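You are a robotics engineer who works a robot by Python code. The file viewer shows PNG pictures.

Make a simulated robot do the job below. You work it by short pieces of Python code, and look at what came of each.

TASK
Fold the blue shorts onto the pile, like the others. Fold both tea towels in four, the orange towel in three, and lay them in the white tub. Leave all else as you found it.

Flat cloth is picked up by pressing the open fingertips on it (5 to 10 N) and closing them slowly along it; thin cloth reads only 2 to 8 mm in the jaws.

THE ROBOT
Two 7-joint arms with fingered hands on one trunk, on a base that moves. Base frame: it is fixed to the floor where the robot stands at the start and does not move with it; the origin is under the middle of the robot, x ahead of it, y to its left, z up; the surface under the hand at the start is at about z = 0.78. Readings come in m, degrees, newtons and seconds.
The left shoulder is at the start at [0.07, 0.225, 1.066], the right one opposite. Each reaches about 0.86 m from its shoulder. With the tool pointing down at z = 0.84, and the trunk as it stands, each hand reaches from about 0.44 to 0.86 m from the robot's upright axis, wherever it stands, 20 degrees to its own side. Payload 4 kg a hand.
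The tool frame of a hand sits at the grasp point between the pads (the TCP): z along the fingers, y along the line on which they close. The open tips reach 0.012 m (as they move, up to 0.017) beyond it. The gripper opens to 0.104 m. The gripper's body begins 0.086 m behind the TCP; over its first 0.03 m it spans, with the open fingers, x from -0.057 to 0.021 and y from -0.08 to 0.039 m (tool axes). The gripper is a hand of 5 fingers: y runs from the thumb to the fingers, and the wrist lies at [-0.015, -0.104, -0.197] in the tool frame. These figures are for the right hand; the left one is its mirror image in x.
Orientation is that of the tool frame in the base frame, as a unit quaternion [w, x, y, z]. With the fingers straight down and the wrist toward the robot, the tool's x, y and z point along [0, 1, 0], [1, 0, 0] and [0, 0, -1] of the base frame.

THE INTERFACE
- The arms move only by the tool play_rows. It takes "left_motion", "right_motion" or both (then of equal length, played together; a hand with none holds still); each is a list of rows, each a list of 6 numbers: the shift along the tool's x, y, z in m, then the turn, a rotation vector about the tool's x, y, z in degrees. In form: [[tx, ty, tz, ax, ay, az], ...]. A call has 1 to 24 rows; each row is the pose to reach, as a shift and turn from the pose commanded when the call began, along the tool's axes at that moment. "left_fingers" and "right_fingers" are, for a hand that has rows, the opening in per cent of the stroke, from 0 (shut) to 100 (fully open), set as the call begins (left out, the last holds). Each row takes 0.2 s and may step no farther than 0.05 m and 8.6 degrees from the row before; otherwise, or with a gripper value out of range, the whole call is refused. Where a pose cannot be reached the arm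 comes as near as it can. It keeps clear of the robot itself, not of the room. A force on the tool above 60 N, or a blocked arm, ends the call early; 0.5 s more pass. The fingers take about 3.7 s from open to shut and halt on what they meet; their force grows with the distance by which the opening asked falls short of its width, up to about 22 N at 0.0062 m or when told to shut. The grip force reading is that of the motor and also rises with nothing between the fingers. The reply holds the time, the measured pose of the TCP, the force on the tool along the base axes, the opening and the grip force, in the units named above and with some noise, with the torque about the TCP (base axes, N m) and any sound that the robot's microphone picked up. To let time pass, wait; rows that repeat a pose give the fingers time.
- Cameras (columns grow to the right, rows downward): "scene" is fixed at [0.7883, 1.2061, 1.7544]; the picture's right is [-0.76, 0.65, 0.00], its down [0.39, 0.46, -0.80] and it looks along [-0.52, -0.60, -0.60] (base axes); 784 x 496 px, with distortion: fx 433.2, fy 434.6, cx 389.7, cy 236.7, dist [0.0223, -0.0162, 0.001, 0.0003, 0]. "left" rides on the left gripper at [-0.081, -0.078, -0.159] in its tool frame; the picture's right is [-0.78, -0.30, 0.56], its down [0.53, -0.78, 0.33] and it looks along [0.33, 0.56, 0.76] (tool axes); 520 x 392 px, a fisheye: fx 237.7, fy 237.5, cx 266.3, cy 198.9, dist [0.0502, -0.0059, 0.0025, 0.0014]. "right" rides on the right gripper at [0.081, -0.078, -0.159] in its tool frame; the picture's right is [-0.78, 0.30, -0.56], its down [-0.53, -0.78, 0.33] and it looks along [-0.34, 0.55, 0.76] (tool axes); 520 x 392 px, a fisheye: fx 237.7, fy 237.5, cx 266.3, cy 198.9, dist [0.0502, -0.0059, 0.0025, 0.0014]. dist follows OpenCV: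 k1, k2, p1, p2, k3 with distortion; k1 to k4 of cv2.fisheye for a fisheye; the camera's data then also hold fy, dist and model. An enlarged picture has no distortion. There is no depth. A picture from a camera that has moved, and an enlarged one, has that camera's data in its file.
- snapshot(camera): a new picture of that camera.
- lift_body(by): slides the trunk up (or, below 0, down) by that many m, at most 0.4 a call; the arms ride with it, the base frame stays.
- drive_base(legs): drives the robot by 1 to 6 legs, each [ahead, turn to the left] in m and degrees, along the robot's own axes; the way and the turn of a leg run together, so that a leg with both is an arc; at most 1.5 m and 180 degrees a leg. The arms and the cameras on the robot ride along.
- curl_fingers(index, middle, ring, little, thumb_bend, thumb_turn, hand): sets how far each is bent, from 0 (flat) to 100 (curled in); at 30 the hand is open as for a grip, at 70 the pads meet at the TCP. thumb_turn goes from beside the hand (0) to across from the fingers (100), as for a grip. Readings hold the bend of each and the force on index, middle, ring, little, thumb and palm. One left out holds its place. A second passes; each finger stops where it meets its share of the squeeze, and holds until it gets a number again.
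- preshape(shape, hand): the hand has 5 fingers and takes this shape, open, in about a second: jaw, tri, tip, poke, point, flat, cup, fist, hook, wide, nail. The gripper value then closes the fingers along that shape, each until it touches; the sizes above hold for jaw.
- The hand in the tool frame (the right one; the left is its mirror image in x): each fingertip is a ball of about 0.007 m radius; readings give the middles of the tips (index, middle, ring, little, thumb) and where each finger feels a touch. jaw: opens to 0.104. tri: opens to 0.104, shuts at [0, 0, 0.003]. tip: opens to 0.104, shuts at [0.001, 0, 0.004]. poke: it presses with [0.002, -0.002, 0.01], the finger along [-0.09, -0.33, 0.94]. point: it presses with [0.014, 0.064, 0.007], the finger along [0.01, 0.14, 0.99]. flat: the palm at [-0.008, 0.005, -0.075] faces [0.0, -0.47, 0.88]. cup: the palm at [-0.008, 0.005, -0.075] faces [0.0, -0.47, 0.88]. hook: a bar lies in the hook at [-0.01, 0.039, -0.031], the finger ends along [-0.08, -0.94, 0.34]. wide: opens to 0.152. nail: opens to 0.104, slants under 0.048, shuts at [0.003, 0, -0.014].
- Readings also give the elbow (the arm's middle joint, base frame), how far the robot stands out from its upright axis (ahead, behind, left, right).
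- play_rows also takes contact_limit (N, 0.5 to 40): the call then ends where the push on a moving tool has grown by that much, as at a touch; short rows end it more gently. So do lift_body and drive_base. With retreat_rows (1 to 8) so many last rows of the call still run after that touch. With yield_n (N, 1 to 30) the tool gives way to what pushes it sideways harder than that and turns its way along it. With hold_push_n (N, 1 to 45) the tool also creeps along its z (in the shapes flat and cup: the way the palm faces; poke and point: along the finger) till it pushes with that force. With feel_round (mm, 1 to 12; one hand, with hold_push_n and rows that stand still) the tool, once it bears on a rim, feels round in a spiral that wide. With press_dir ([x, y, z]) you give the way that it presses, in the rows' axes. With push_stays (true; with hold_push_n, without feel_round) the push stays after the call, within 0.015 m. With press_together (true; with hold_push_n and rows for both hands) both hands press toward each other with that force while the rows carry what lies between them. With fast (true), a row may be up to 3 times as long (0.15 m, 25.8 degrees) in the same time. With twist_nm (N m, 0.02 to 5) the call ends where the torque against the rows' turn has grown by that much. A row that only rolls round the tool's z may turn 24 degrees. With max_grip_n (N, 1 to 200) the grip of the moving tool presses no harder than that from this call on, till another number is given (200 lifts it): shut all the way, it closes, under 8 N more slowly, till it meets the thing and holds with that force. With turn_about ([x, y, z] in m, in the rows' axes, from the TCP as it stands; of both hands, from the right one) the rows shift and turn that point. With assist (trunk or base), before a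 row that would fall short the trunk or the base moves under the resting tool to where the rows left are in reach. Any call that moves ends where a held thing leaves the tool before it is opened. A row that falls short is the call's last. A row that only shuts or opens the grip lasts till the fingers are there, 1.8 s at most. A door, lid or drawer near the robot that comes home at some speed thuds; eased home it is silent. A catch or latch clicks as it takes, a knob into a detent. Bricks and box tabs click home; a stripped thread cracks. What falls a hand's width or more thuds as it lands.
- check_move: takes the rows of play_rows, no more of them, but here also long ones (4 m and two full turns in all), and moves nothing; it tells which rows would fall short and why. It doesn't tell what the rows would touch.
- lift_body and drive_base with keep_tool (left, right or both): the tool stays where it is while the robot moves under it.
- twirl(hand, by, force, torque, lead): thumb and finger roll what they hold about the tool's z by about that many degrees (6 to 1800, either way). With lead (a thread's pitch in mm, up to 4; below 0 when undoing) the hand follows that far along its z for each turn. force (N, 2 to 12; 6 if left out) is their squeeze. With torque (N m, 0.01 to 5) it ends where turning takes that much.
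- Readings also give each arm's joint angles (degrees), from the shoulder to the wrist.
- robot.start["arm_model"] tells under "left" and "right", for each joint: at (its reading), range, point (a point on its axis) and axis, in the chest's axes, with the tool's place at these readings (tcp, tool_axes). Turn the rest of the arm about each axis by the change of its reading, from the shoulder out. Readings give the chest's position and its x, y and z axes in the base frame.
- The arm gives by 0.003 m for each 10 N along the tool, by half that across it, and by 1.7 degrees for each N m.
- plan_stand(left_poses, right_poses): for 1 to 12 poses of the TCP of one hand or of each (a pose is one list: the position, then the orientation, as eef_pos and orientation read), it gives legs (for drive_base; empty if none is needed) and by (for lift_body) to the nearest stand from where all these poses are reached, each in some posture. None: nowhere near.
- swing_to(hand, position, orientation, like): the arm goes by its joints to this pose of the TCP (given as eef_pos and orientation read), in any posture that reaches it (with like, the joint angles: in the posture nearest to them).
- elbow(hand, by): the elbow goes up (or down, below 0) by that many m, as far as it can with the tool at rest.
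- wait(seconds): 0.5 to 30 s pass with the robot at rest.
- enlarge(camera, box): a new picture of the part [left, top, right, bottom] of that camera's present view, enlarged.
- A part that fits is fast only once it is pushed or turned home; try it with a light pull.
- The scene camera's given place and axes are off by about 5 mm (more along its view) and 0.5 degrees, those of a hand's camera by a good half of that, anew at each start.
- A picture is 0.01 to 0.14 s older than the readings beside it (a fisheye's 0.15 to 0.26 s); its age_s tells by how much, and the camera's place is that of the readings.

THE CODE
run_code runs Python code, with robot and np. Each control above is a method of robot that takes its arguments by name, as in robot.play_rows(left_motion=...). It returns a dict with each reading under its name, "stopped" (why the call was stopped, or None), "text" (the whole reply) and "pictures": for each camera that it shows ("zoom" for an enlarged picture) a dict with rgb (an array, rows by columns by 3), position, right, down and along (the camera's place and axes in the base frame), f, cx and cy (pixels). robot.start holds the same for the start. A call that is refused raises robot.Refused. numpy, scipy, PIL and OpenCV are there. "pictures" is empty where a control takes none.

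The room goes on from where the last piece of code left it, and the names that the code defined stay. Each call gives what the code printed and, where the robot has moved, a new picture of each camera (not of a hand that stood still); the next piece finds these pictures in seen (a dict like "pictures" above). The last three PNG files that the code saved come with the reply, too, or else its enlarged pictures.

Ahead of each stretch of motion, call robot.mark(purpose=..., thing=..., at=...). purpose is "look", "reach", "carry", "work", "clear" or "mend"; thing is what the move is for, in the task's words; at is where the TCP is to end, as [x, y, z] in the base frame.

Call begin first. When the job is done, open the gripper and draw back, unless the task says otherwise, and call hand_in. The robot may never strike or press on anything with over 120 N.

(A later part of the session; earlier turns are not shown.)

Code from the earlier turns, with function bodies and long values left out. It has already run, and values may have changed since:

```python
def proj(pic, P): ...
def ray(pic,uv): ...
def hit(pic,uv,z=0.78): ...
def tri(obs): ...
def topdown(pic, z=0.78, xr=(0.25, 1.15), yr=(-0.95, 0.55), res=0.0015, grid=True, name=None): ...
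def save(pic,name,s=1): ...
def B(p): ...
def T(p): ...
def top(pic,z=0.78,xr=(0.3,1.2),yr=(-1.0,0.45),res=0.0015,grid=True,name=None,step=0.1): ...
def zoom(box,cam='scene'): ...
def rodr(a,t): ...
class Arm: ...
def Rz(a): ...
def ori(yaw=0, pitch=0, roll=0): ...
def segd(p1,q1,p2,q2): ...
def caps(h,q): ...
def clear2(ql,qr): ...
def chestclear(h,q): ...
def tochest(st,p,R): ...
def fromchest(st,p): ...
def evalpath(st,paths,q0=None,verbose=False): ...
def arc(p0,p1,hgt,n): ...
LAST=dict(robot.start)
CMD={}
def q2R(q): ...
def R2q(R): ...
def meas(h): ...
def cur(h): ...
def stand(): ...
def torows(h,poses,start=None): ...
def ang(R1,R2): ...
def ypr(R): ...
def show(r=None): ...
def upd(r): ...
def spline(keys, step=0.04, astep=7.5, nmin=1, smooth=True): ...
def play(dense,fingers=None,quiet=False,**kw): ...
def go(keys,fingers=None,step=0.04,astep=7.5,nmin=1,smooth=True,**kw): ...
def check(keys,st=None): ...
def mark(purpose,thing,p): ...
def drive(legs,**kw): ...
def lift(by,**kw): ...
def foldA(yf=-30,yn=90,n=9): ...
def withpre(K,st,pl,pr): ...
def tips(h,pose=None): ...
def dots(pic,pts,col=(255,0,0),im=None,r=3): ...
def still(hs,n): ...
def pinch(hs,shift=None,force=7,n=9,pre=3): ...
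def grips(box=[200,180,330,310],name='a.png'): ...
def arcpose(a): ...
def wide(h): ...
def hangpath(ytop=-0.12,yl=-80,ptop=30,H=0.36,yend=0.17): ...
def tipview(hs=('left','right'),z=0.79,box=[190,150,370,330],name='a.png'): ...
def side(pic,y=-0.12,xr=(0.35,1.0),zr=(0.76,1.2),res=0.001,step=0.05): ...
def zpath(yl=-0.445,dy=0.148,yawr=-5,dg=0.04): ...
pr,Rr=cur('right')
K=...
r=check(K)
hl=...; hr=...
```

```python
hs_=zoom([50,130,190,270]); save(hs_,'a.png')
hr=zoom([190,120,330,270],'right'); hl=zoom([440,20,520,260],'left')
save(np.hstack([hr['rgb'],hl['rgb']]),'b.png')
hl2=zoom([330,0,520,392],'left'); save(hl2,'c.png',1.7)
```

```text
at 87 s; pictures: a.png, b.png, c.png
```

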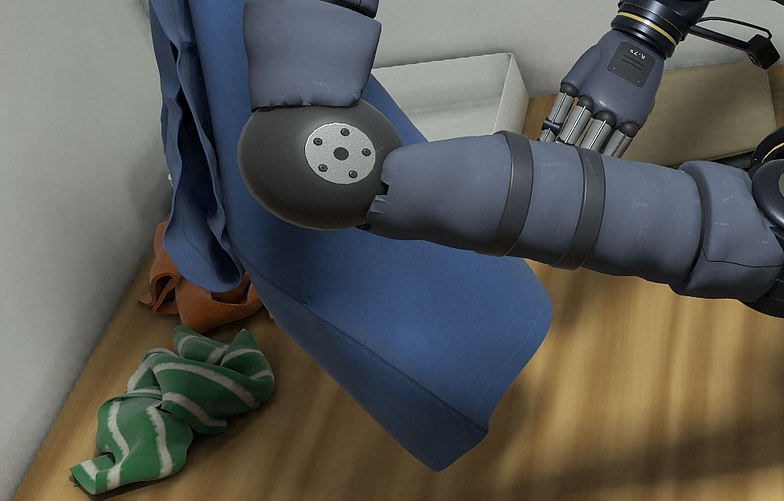

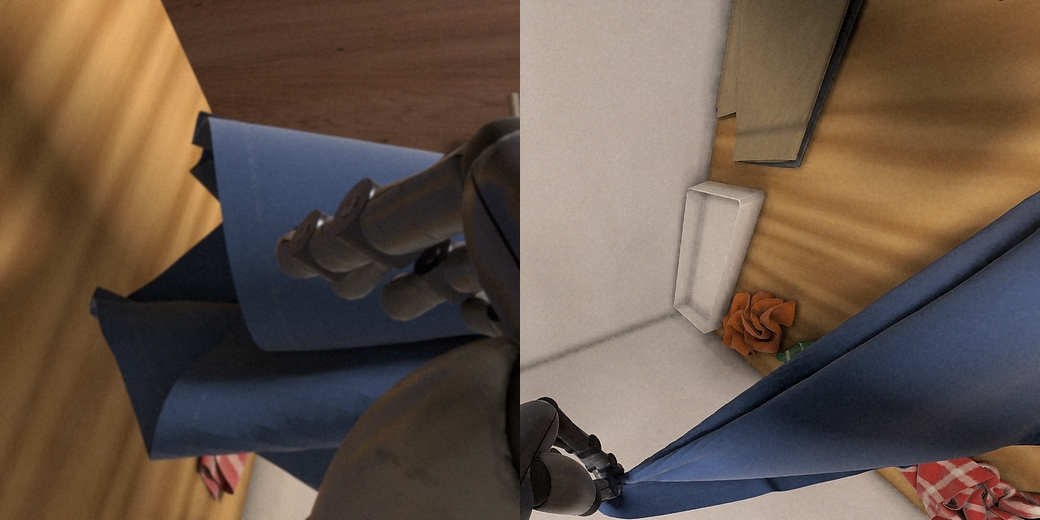

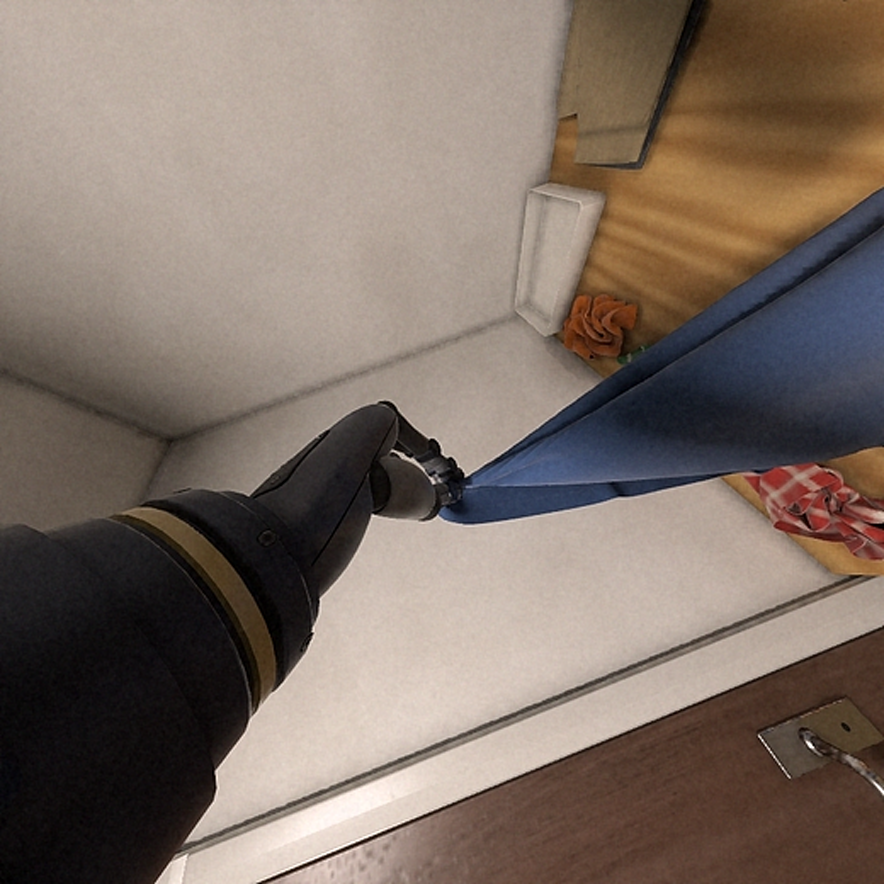

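```python
CMD.clear()
pr,Rr=cur('right')
K={'left':[((0.72,-0.10,1.38),ori(-130,0,62)),((0.70,-0.22,1.35),ori(-165,0,60)),((0.69,-0.19,1.28),ori(-168,0,58)),((0.67,0.05,1.03),ori(-168,0,50)),((0.66,0.26,0.825),ori(-165,0,35))],
   'right':[((0.52,-0.25,1.0),ori(75,5,-25)),((0.49,-0.40,1.0),ori(60,5,-10)),((0.49,-0.40,1.0),ori(60,5,-10)),((0.52,-0.34,1.0),ori(50,5,-5)),((0.60,-0.16,0.97),ori(40,8,0))]}
r=check(K)
if 'every row is in reach' in r:
    mark('mend','blue shorts',K['left'][-1][0])
    go(K,step=0.035,astep=6)
    save(zoom([40,170,260,320]),'b.png')
    hl=zoom([230,60,500,330],'left'); hr=zoom([60,30,380,330],'right')
    save(np.hstack([hl['rgb'],hr['rgb']]),'a.png')
```

```text
every row is in reach : 
left p [0.6608 0.2589 0.8242] ypr [-165.2   -0.2   35.1] F [ 2.4 -0.9 -0.3] w 0.0 gf 22.0 ff [0.1, 0.1, 0.0, 0.0, 0.1, 0.0] q [-21, 67, 25, 110, 120, -101, -137] elb [0.46 0.52 0.95]
right p [ 0.6003 -0.1594  0.9701] ypr [40.2  8.2  0.3] F [-0.6 -0.7  0.9] w 0.0942 gf 0.1 ff [0.0, 0.2, 0.0, 0.1, 0.0, 0.0] q [80, 48, -61, 128, 84, -68, 18] elb [ 0.34 -0.49  1.04]
stand [  0.226   0.046 -21.659   1.071] t 98.1
at 98 s; pictures: scene, right, left, b.png, a.png
```

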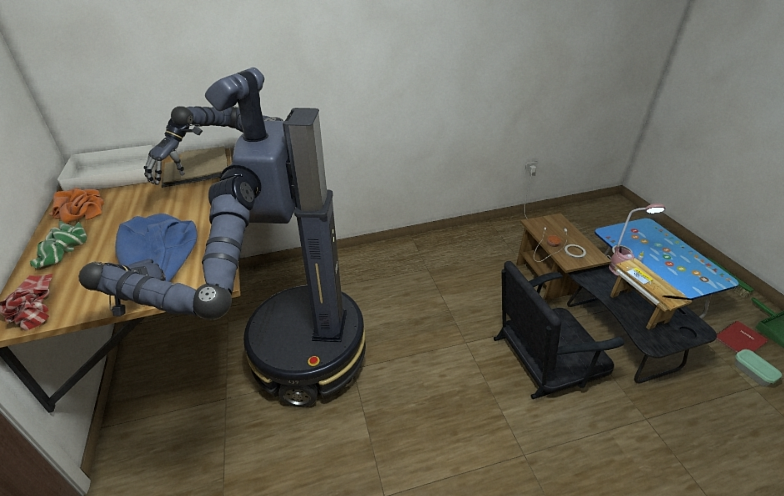

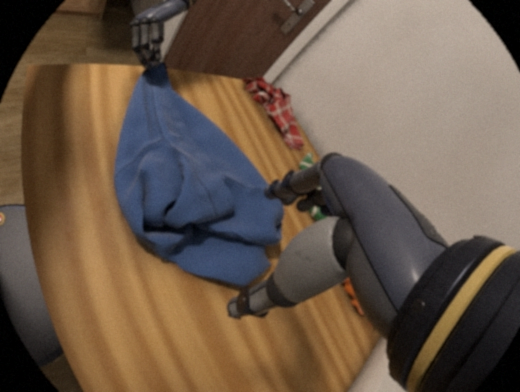

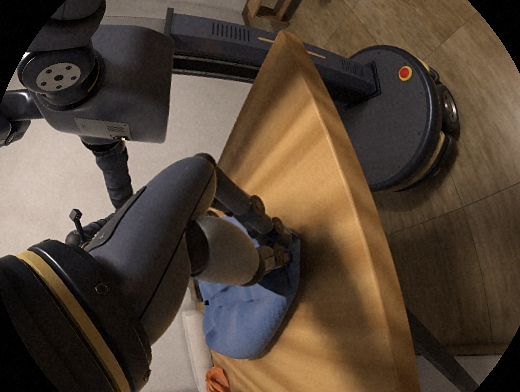

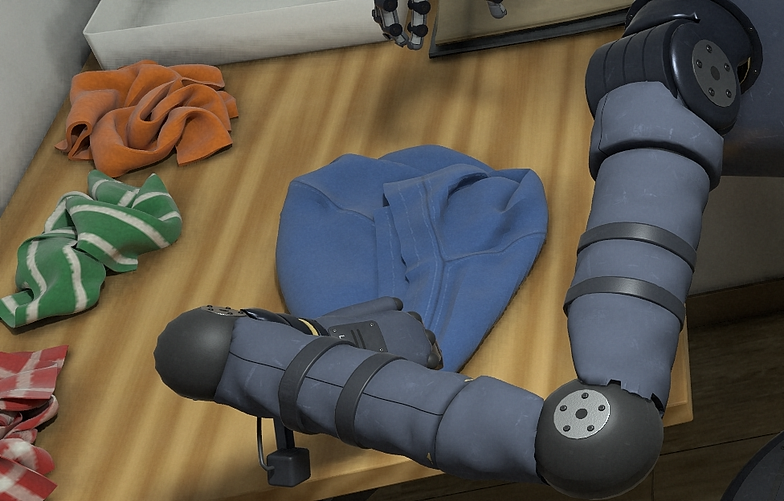

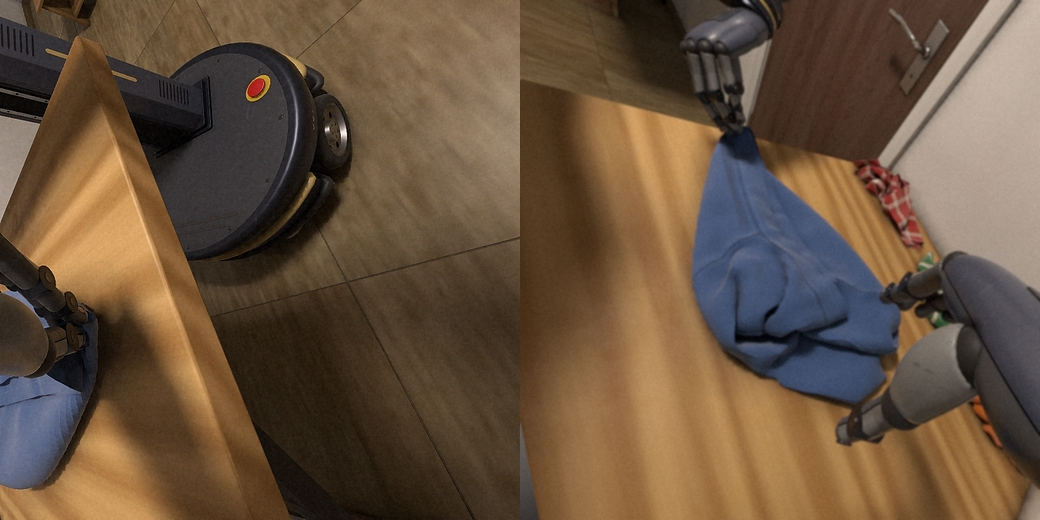

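```python
CMD.clear()
pl,Rl=cur('left')
K={'left':[(pl+[0,0.02,0.05],ori(-160,0,30)),((0.66,0.20,0.94),ori(-110,0,10)),((0.64,0.13,0.94),ori(-60,0,0))]}
r=check(K)
mark('mend','blue shorts',K['left'][-1][0])
play(still(('left',),3),fingers={'left':50},quiet=True)
go(K,step=0.04,astep=8)
zs=zoom([105,205,205,295]); save(zs,'b.png')
hl=zoom([250,50,480,280],'left'); hr=zoom([100,90,300,290],'right')
save(np.hstack([hl['rgb'],hr['rgb']]),'a.png')
save(np.hstack([top(z,z=0.81,xr=(0.45,0.9),yr=(-0.2,0.3),res=0.001,step=0.05) for z in (zs,hl,hr)]),'c.png')
```

```text
every row is in reach : 
left p [0.6406 0.1298 0.9402] ypr [-60.   -0.4  -0.1] F [-0.  -0.2 -1.1] w 0.0513 gf 0.1 ff [0.0, 0.0, 0.0, 0.0, 0.0, 0.0] q [-27, 94, 43, 144, 93, -62, 21] elb [0.52 0.52 1.09]
right p [ 0.6005 -0.1597  0.9699] ypr [40.   8.2  0.3] F [-0.2 -0.5  1. ] w 0.0942 gf 0.1 ff [0.1, 0.0, 0.0, 0.1, 0.1, 0.1] q [80, 48, -61, 128, 84, -68, 18] elb [ 0.34 -0.49  1.04]
stand [  0.226   0.046 -21.659   1.071] t 103.2
at 103 s; pictures: scene, left, b.png, a.png, c.png
```

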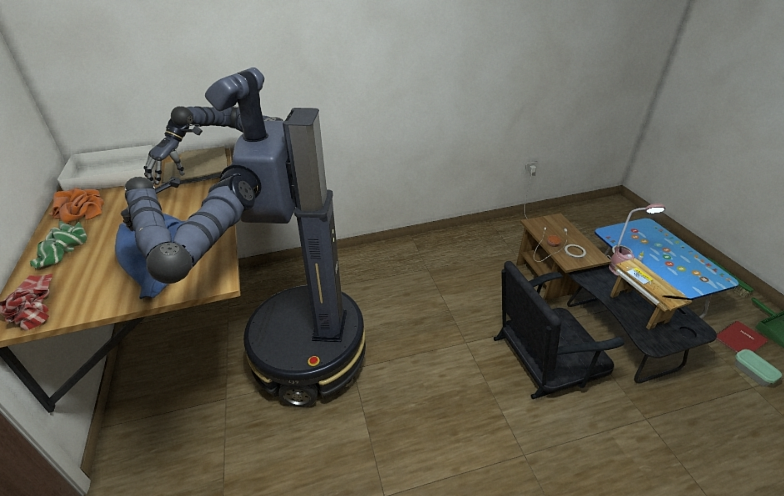

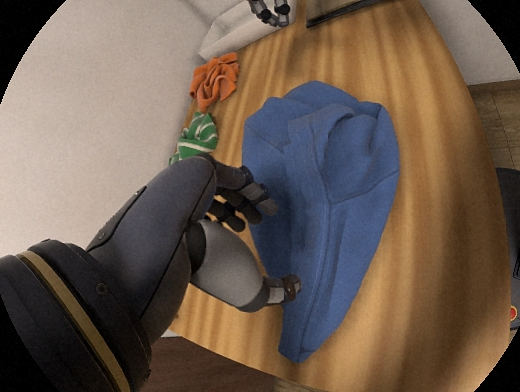

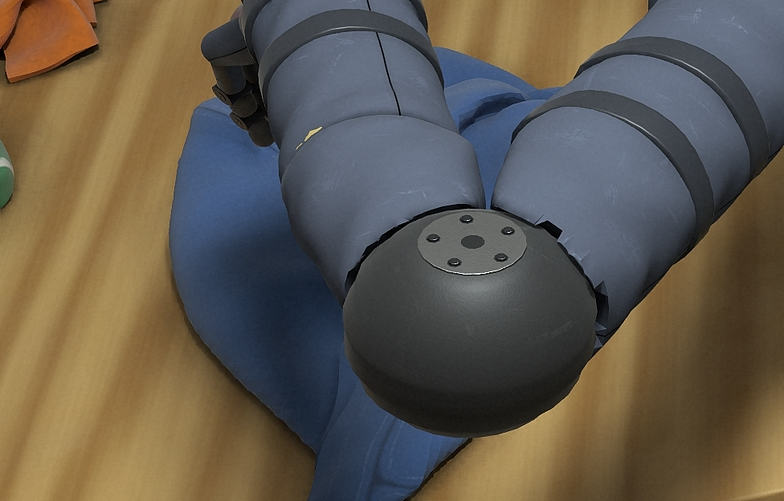

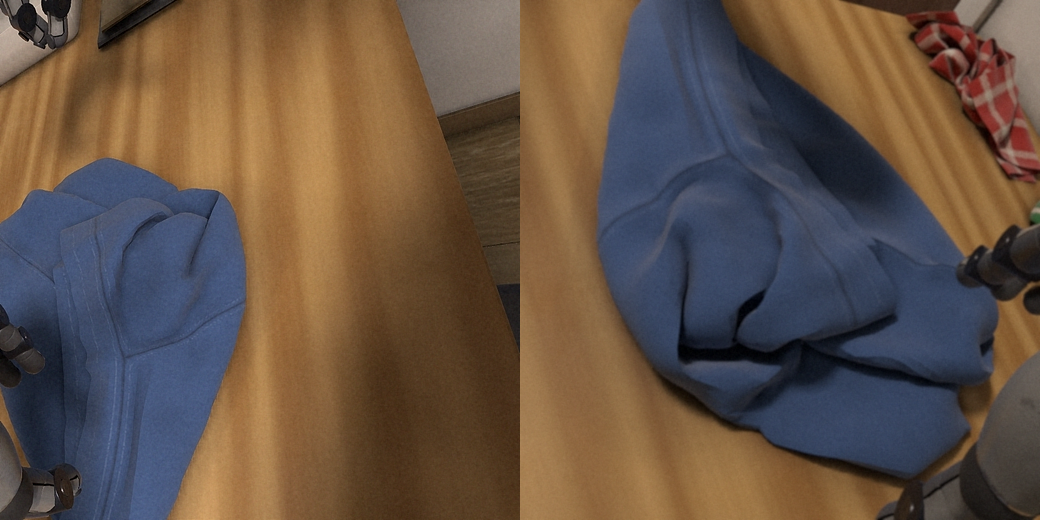

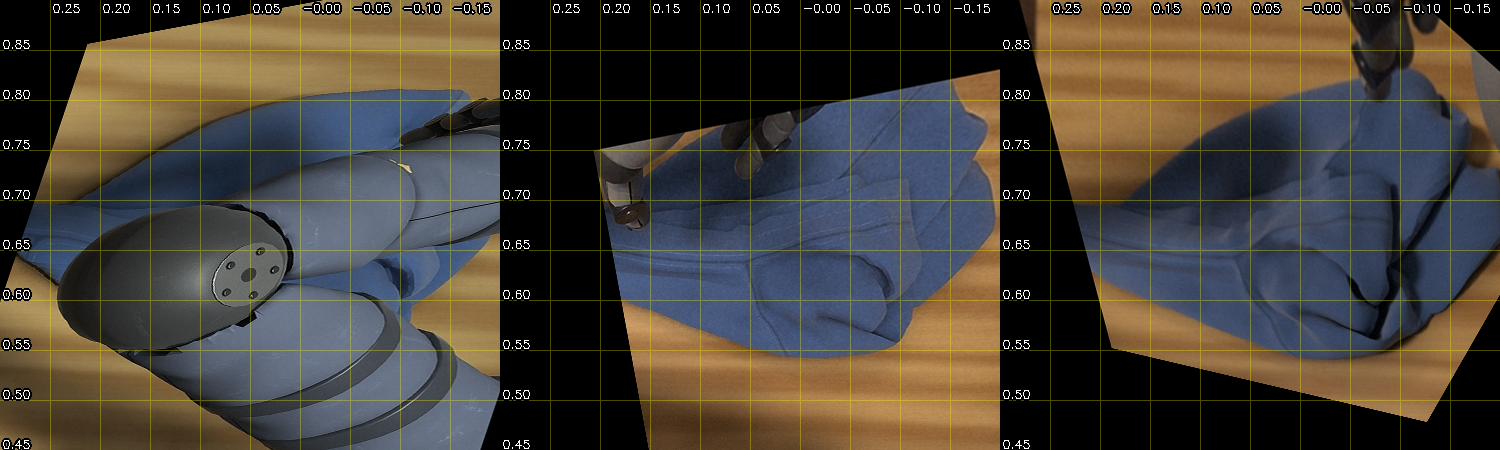

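```python
P,e=tri([(hl,(124,356)),(hr,(727-520,153))]); PA=T(P); print('A',PA,e)
CMD.clear()
pL=np.array([PA[0]+0.001,PA[1],0.806]); RL=ori(-90,1.5)
K={'left':[(pL+[0,0.005,0.06],RL),(pL,RL)]}
r=check(K)
if 'every row is in reach' in r:
    mark('mend','blue shorts',pL)
    go(K,fingers={'left':45},step=0.02)
    play(still(('left',),9),fingers={'left':0})
    save(np.hstack([zoom([200,170,350,320],'left')['rgb'],zoom([100,90,300,290],'right')['rgb']]),'a.png')
```

```text
A [0.6346 0.0567 0.8214] [np.float64(0.0005693096102129035), np.float64(0.00056930961021307)]
every row is in reach : 
left p [0.6349 0.0566 0.8066] ypr [-89.9   1.7  -0.1] F [ 1.6 -1.3  4. ] w 0.0473 gf 0.0 ff [0.0, 0.0, 0.1, 0.0, 0.0, 0.0] q [-53, 122, 30, 133, 89, -19, -5] elb [0.62 0.43 1.17]
right p [ 0.6004 -0.1592  0.9701] ypr [40.2  8.2  0.2] F [ 0.2 -0.9  0.8] w 0.0942 gf 0.0 ff [0.0, 0.0, 0.1, 0.0, 0.0, 0.1] q [80, 48, -61, 128, 84, -68, 18] elb [ 0.34 -0.49  1.04]
stand [  0.226   0.046 -21.659   1.071] t 105.5
left p [0.6349 0.0569 0.8065] ypr [-90.    1.7  -0.1] F [ 1.2 -0.9  3.4] w 0.0 gf 21.7 ff [0.0, 0.0, 0.1, 0.1, 0.1, 0.0] q [-53, 122, 31, 133, 89, -20, -5] elb [0.62 0.43 1.17]
right p [ 0.6005 -0.1593  0.9701] ypr [40.2  8.2  0.2] F [ 0.2 -0.9  0.7] w 0.0942 gf 0.0 ff [0.1, 0.1, 0.0, 0.0, 0.0, 0.1] q [80, 48, -61, 128, 84, -68, 18] elb [ 0.34 -0.49  1.04]
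stand [  0.226   0.046 -21.659   1.071] t 109.6
at 110 s; pictures: scene, left, a.png
```

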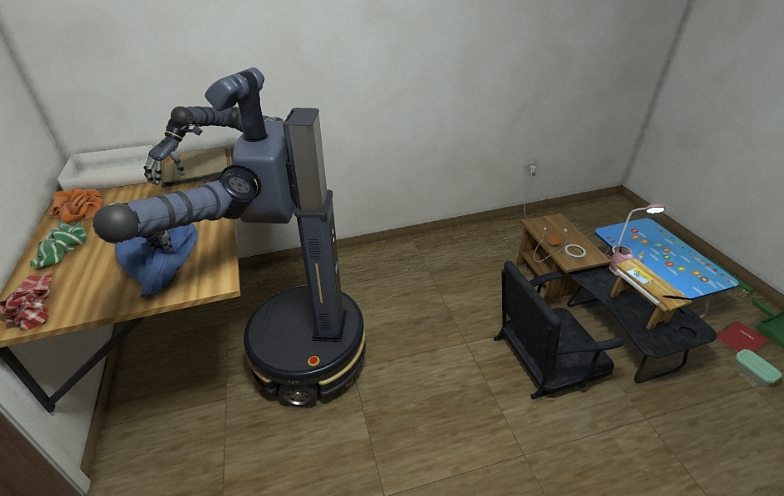

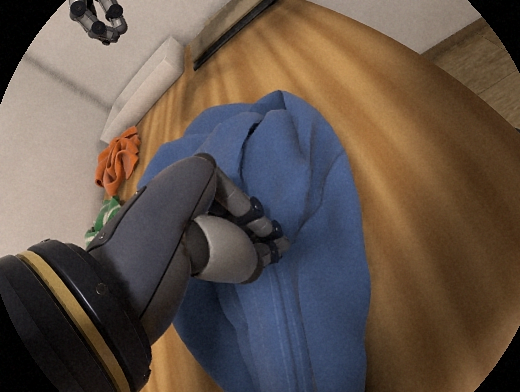

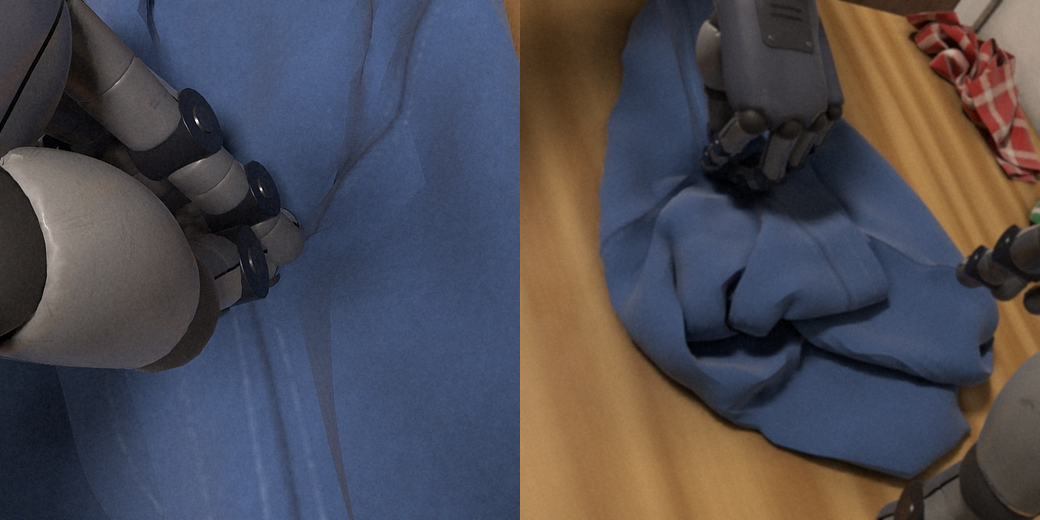

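```python
mark('mend','blue shorts',pL)
go({'left':[(pL+[0,0,0.02],RL)]},fingers={'left':50},step=0.004,quiet=True)
go({'left':[(pL+[0,0,-0.002],RL)]},step=0.008,quiet=True)
r=pinch(('left',),force=7,n=10,pre=5)
print(LAST['left_fingertips'])
save(np.hstack([zoom([200,170,350,320],'left')['rgb'],zoom([100,90,300,290],'right')['rgb']]),'a.png')
```

```text
left p [0.6351 0.0563 0.8019] ypr [-89.9   1.8  -0. ] F [ 1.2 -2.   3.4] w 0.0513 gf 0.0 ff [0.0, 0.0, 0.0, 0.0, 0.0, 0.0] q [-54, 122, 30, 133, 88, -18, -4] elb [0.62 0.43 1.17]
right p [ 0.6004 -0.1592  0.9701] ypr [40.2  8.2  0.2] F [ 0.1 -0.8  0.7] w 0.0942 gf 0.0 ff [0.2, 0.0, 0.1, 0.0, 0.1, 0.0] q [80, 48, -61, 128, 84, -68, 18] elb [ 0.34 -0.49  1.04]
stand [  0.226   0.046 -21.655   1.071] t 113.5
left p [0.6355 0.0549 0.7984] ypr [-90.    2.    0.1] F [ 0.9 -2.1  8.5] w 0.0 gf 21.7 ff [0.0, 0.1, 0.0, 0.0, 0.0, 0.0] q [-55, 122, 30, 133, 86, -18, -3] elb [0.63 0.42 1.16]
right p [ 0.6001 -0.1594  0.9703] ypr [40.1  8.3  0.2] F [ 0.2 -0.8  0.6] w 0.0942 gf 0.0 ff [0.1, 0.1, 0.1, 0.0, 0.0, 0.0] q [80, 48, -61, 128, 84, -68, 18] elb [ 0.34 -0.49  1.04]
stand [  0.226   0.046 -21.659   1.071] t 118.2
[[-0.0069, 0.0049, 0.0048], [0.0108, 0.0087, 0.0025], [0.0279, 0.0026, 0.0014], [0.0434, 0.0017, -0.0114], [-0.0007, -0.0111, 0.0027]]
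at 118 s; pictures: scene, left, a.png
```

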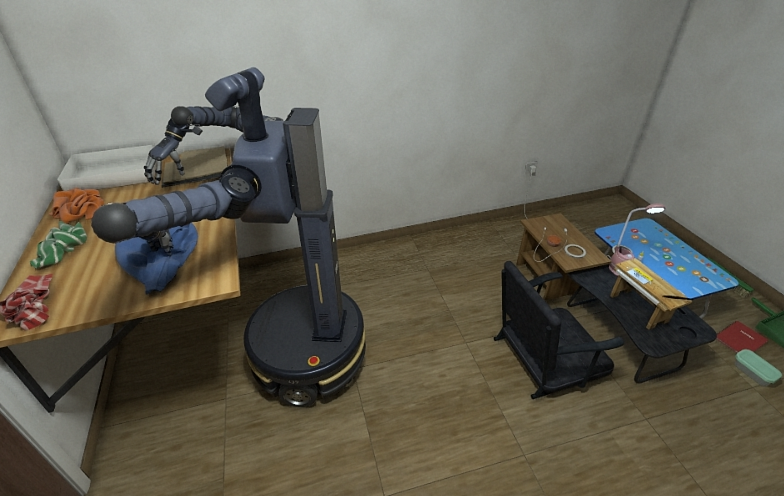

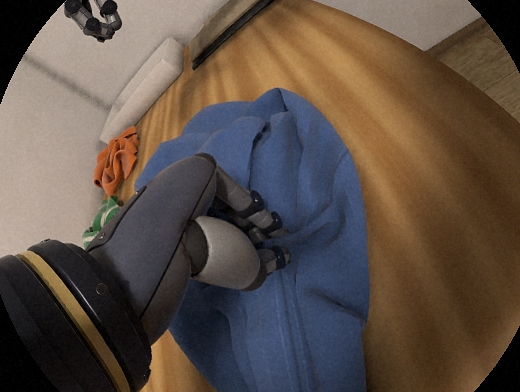

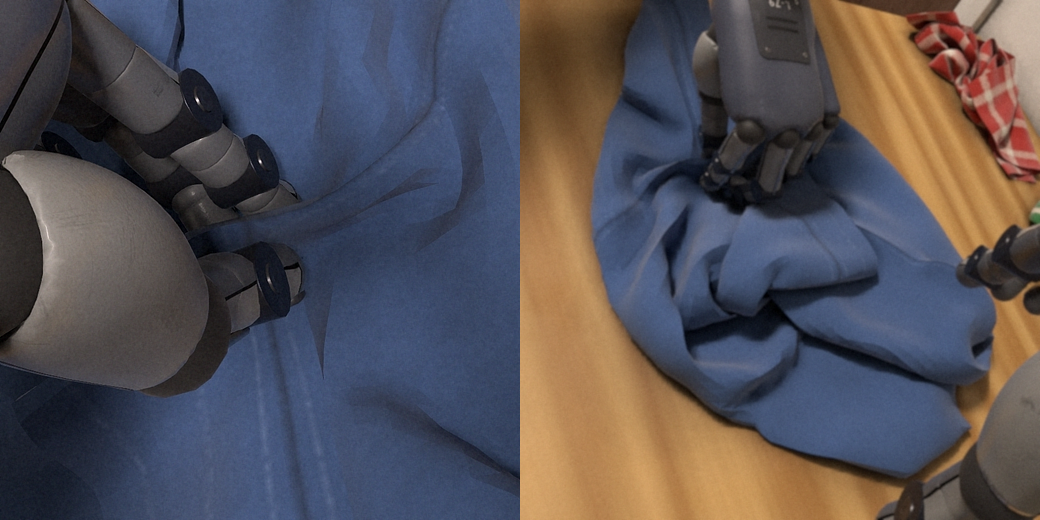

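```python
K={'left':[((0.625,0.06,0.87),ori(-90,2)),((0.60,0.08,0.92),ori(-90,5))]}
r=check(K)
go(K,step=0.025)
hr=zoom([90,50,310,290],'right'); hl=zoom([200,80,420,340],'left')
save(np.hstack([hl['rgb'],hr['rgb']]),'a.png'); save(zoom([95,195,215,300]),'b.png')
```

```text
every row is in reach : 
left p [0.6    0.0804 0.9179] ypr [-89.8   5.1  -0.1] F [ 1.8 -0.8 -1.3] w 0.0 gf 22.1 ff [0.0, 0.1, 0.1, 0.0, 0.1, 0.0] q [-29, 104, 33, 142, 110, -41, -14] elb [0.55 0.5  1.14]
right p [ 0.6007 -0.1593  0.97  ] ypr [40.   8.2  0.3] F [ 0.1 -0.6  0.5] w 0.0942 gf 0.1 ff [0.1, 0.1, 0.1, 0.1, 0.0, 0.1] q [80, 48, -61, 128, 84, -68, 18] elb [ 0.34 -0.49  1.04]
stand [  0.227   0.046 -21.655   1.071] t 119.8
at 120 s; pictures: scene, left, a.png, b.png
```

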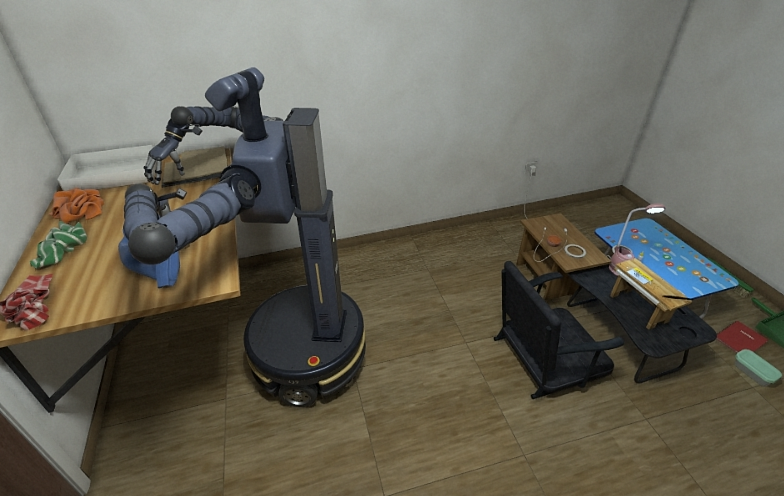

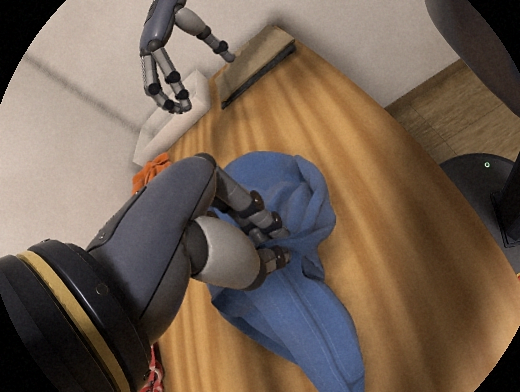

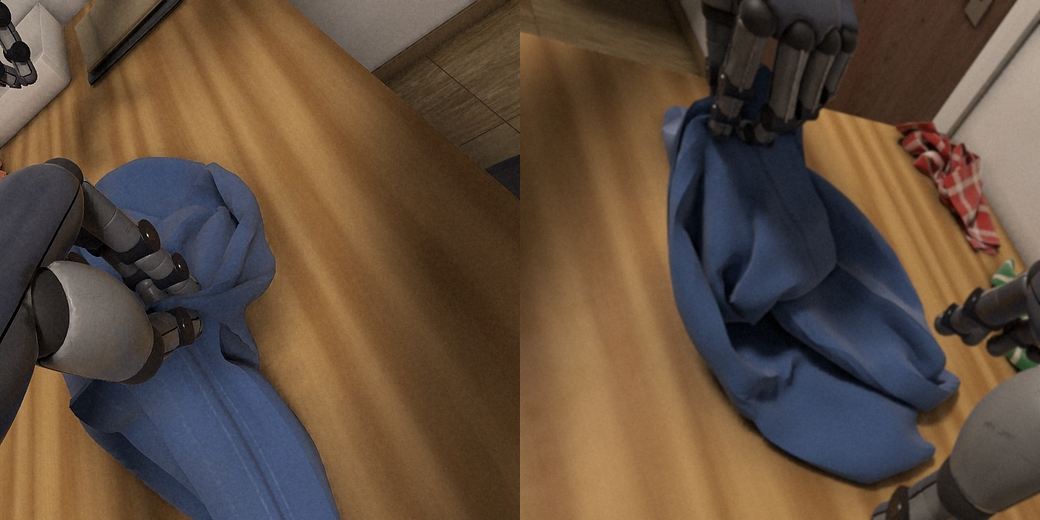

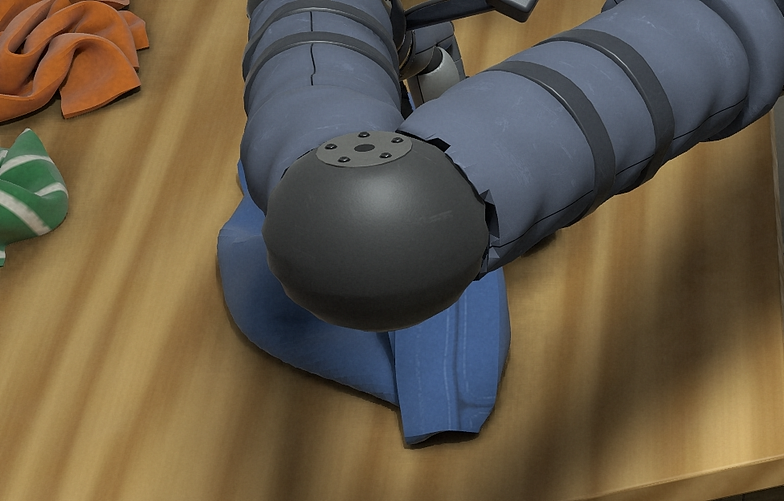

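```python
CMD.clear()
K={'left':[((0.66,0.07,1.05),ori(-80,8,15)),((0.72,0.05,1.22),ori(-70,12,35)),((0.74,0.04,1.33),ori(-65,15,45))],
   'right':[((0.58,-0.18,0.97),ori(40,10)),((0.56,-0.19,0.95),ori(42,20)),((0.56,-0.19,0.93),ori(45,30))]}
r=check(K)
if 'every row is in reach' in r:
    mark('mend','blue shorts',K['left'][-1][0])
    go(K,step=0.035)
    hr=zoom([100,40,400,340],'right'); hl=zoom([280,60,520,340],'left')
    save(np.hstack([hl['rgb'],hr['rgb']]),'a.png'); hs_=zoom([50,100,220,290]); save(hs_,'b.png')
```

```text
every row is in reach : 
left p [0.7415 0.0386 1.3295] ypr [-65.   14.7  44.9] F [ 2.1  2.1 -1. ] w 0.0 gf 21.8 ff [0.0, 0.0, 0.1, 0.0, 0.0, 0.0] q [-8, 142, 60, 101, 102, -63, 6] elb [0.49 0.39 1.34]
right p [ 0.5604 -0.1908  0.9296] ypr [45.  30.  -0.2] F [0.7 0.4 1.2] w 0.0942 gf 0.0 ff [0.0, 0.0, 0.1, 0.0, 0.1, 0.0] q [54, 73, -56, 137, 93, -30, -12] elb [ 0.18 -0.51  1.01]
stand [  0.227   0.046 -21.659   1.071] t 123.1
at 124 s; pictures: scene, right, left, a.png, b.png
```

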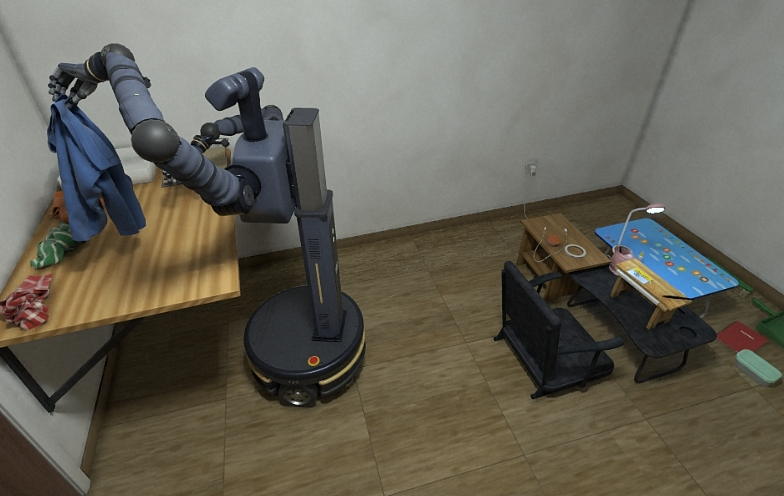

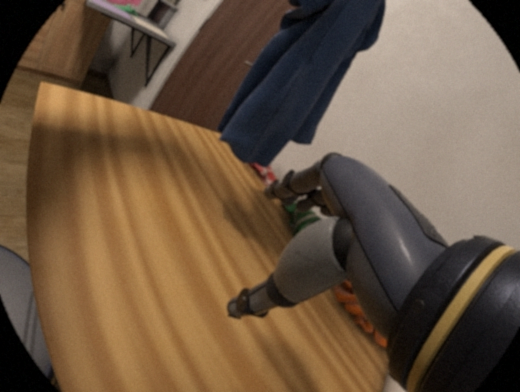

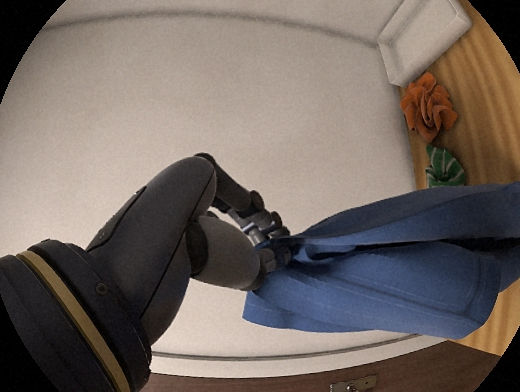

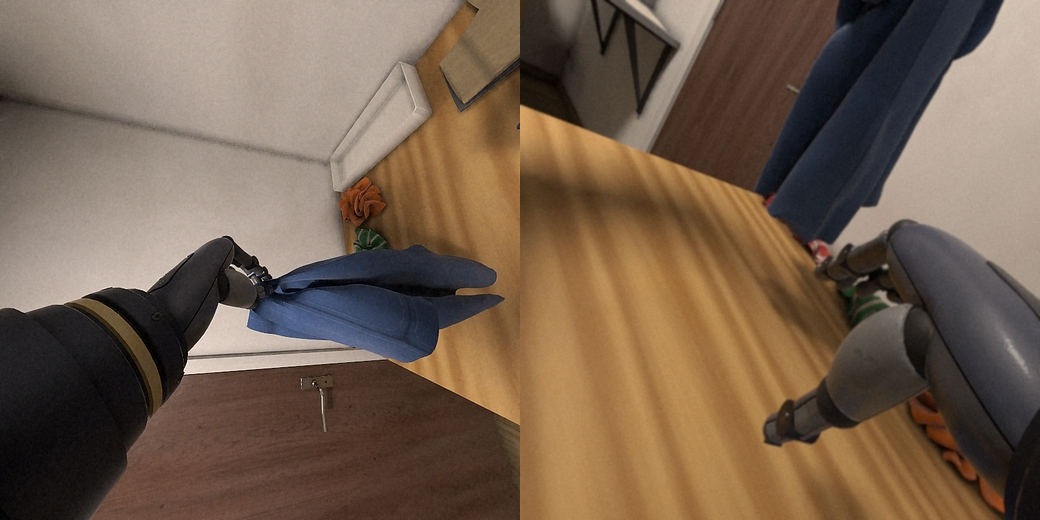

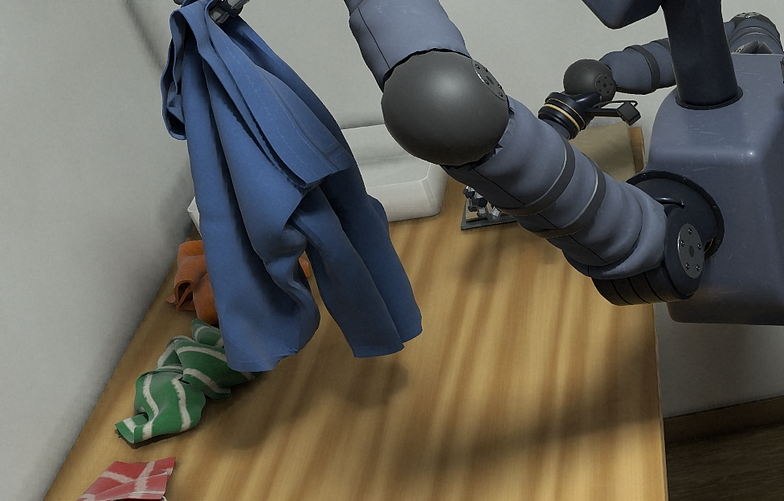

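```python
s1=zoom([85,170,165,250]); save(s1,'a.png')
r1=zoom([205,60,325,180],'right'); l1=zoom([430,160,520,290],'left')
save(np.hstack([r1['rgb'],l1['rgb']]),'b.png')
s2=zoom([40,90,150,200]); save(s2,'c.png')
```

```text
at 127 s; pictures: a.png, b.png, c.png
```

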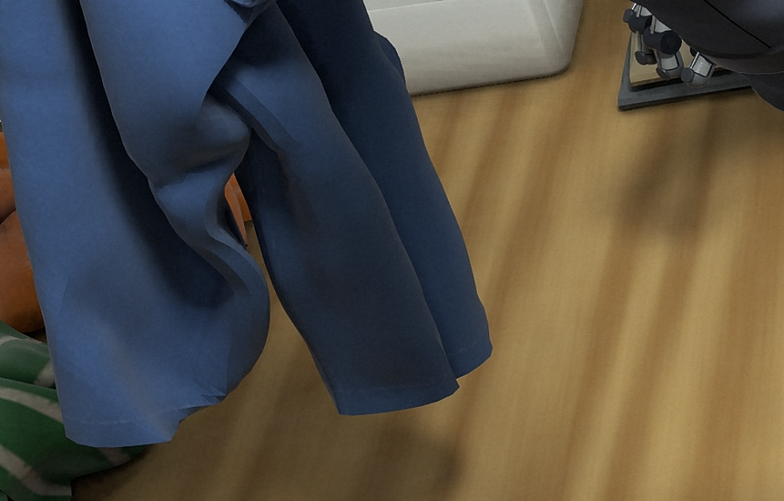

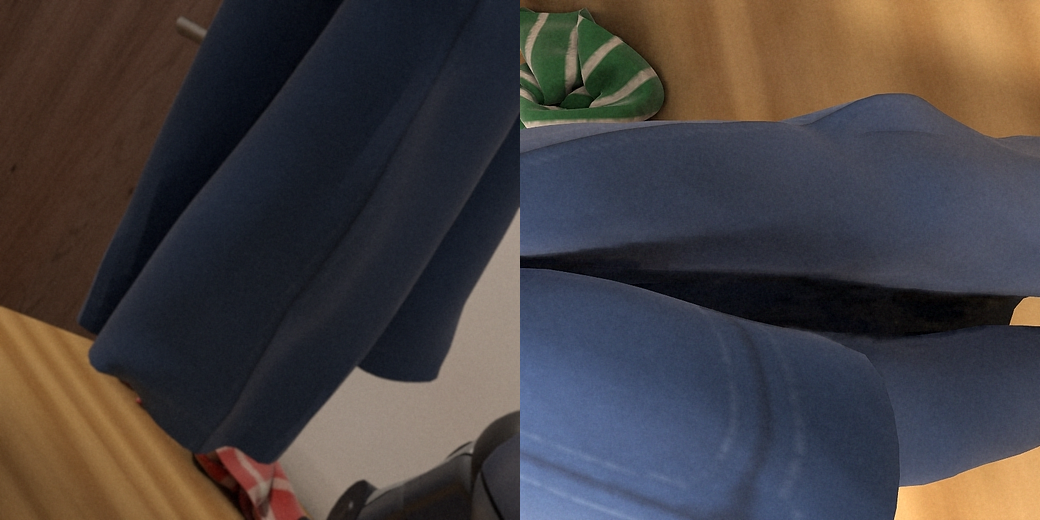

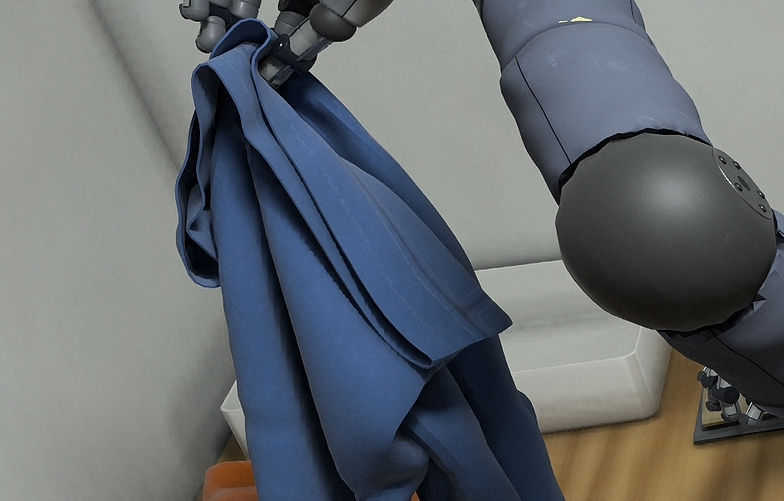

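```python
P,e=tri([(r1,(90,362)),(s1,(492,350))]); print(T(P),e)
P2,e=tri([(r1,(97,335)),(s1,(458,390))]); print(T(P2),e)
print('cam',T(r1['position']))
for uv in [(205,448),(275,460),(330,250)]:
    d=T(ray(r1,uv)); print(uv,d,[ (T(r1['position'])+d*t).round(3) for t in (0.35,0.40,0.45)])
```

```text
[0.6879 0.025  0.9001] [np.float64(0.0023596843811442628), np.float64(0.0023596843811441483)]
[0.7054 0.0505 0.8991] [np.float64(0.0018789338574197352), np.float64(0.0018789338574200572)]
cam [ 0.3988 -0.2376  1.0289]
(205, 448) [ 0.7942  0.5211 -0.3126] [array([ 0.677, -0.055,  0.919]), array([ 0.716, -0.029,  0.904]), array([ 0.756, -0.003,  0.888])]
(275, 460) [ 0.8393  0.4697 -0.2739] [array([ 0.693, -0.073,  0.933]), array([ 0.734, -0.05 ,  0.919]), array([ 0.776, -0.026,  0.906])]
(330, 250) [ 0.8169  0.5721 -0.0735] [array([ 0.685, -0.037,  1.003]), array([ 0.726, -0.009,  0.999]), array([0.766, 0.02 , 0.996])]
at 127 s; pictures: none, as the robot has not moved
```

```python
CMD.clear()
RG=ori(125,0,-52); HA=np.array([0.735,-0.015,0.92]); ap=np.array([0.819,0.574,0])
K={'right':[((0.61,-0.13,0.93),ori(85,15,-25)),(HA-0.075*ap,RG)]}
r=check({'right':K['right']+[(HA+0.03*ap,RG)]})
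if 'every row is in reach' in r:
    mark('mend','blue shorts',HA)
    go(K,fingers={'right':85},step=0.035)
    r2=zoom([170,100,350,300],'right'); save(dots(r2,tips('right')),'a.png',1.5)
    s1b=zoom([85,160,185,250]); save(s1b,'b.png')
```

```text
every row is in reach : 
left p [0.7412 0.0392 1.3294] ypr [-65.   14.8  44.9] F [2.1 1.  1.1] w 0.0 gf 22.6 ff [0.0, 0.0, 0.0, 0.0, 0.0, 0.0] q [-8, 142, 60, 101, 102, -63, 6] elb [0.49 0.39 1.34]
right p [ 0.6735 -0.0566  0.9197] ypr [125.2   0.1 -52. ] F [ 1.1 -0.4  1.6] w 0.0898 gf 0.0 ff [0.0, 0.1, 0.0, 0.0, 0.0, 0.0] q [64, 30, -61, 108, 105, -58, -100] elb [ 0.4  -0.43  0.95]
stand [  0.227   0.046 -21.655   1.071] t 132.2
at 132 s; pictures: scene, right, a.png, b.png
```

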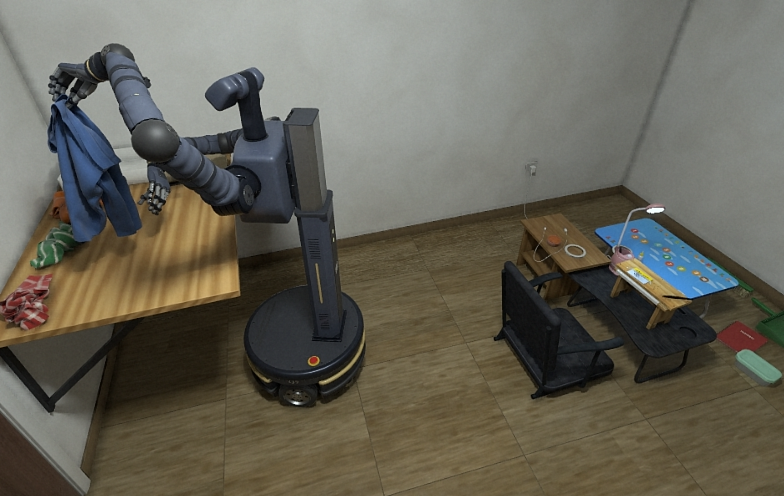

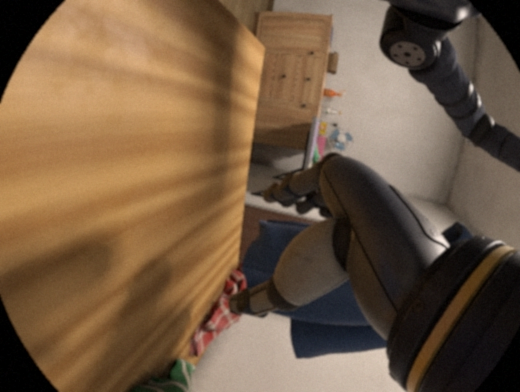

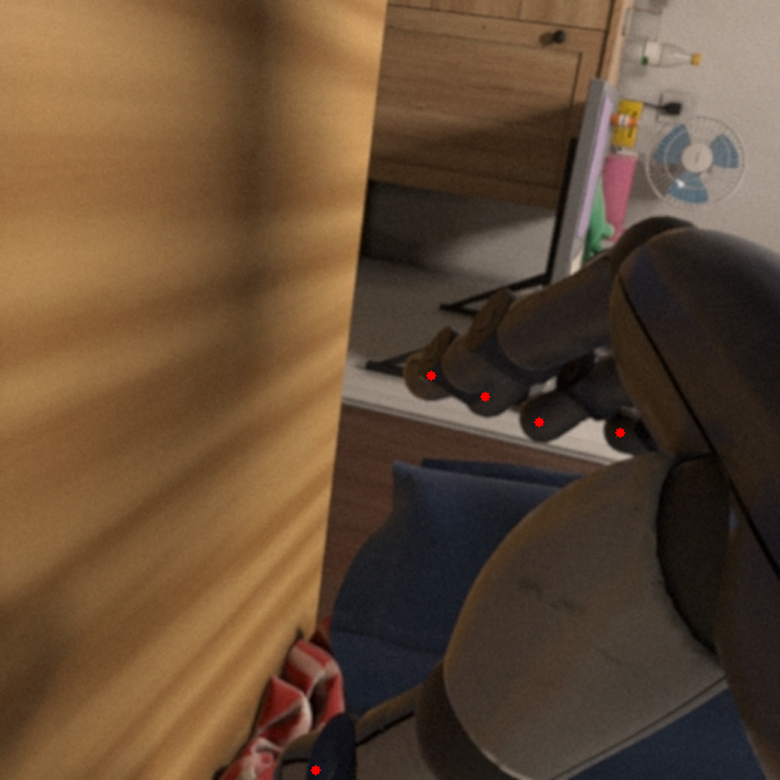

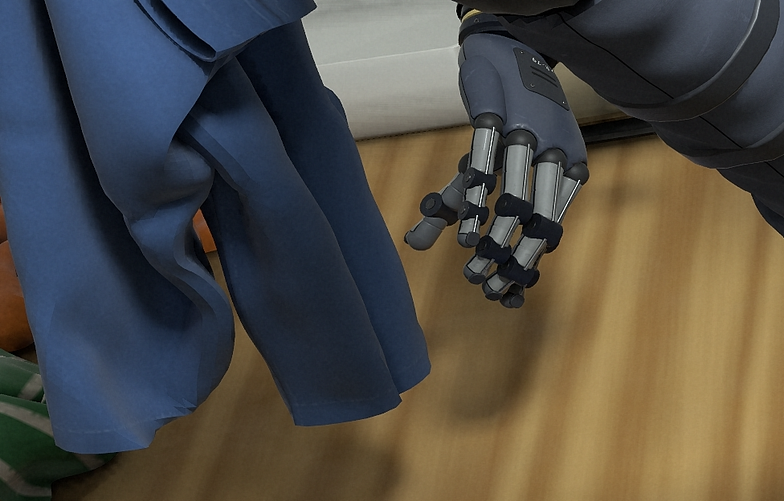

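```python
r3=zoom([215,205,335,365],'right')
def bright(pic,g=0.6):
    im=pic['rgb'] if isinstance(pic,dict) else pic
    return (255*(im/255.)**g).astype(np.uint8)
im=bright(r3)
# epipolar line of seam end and right corner from r1
for uv,c in [((205,448),(255,255,0)),((275,460),(0,255,0)),((90,362),(255,0,0))]:
    d=ray(r1,uv); dots(r3,T(np.array([r1['position']+d*t for t in np.arange(0.34,0.5,0.02)])),c,im,r=2)
save(im,'a.png',1.6)
```

```text
at 132 s; pictures: a.png
```

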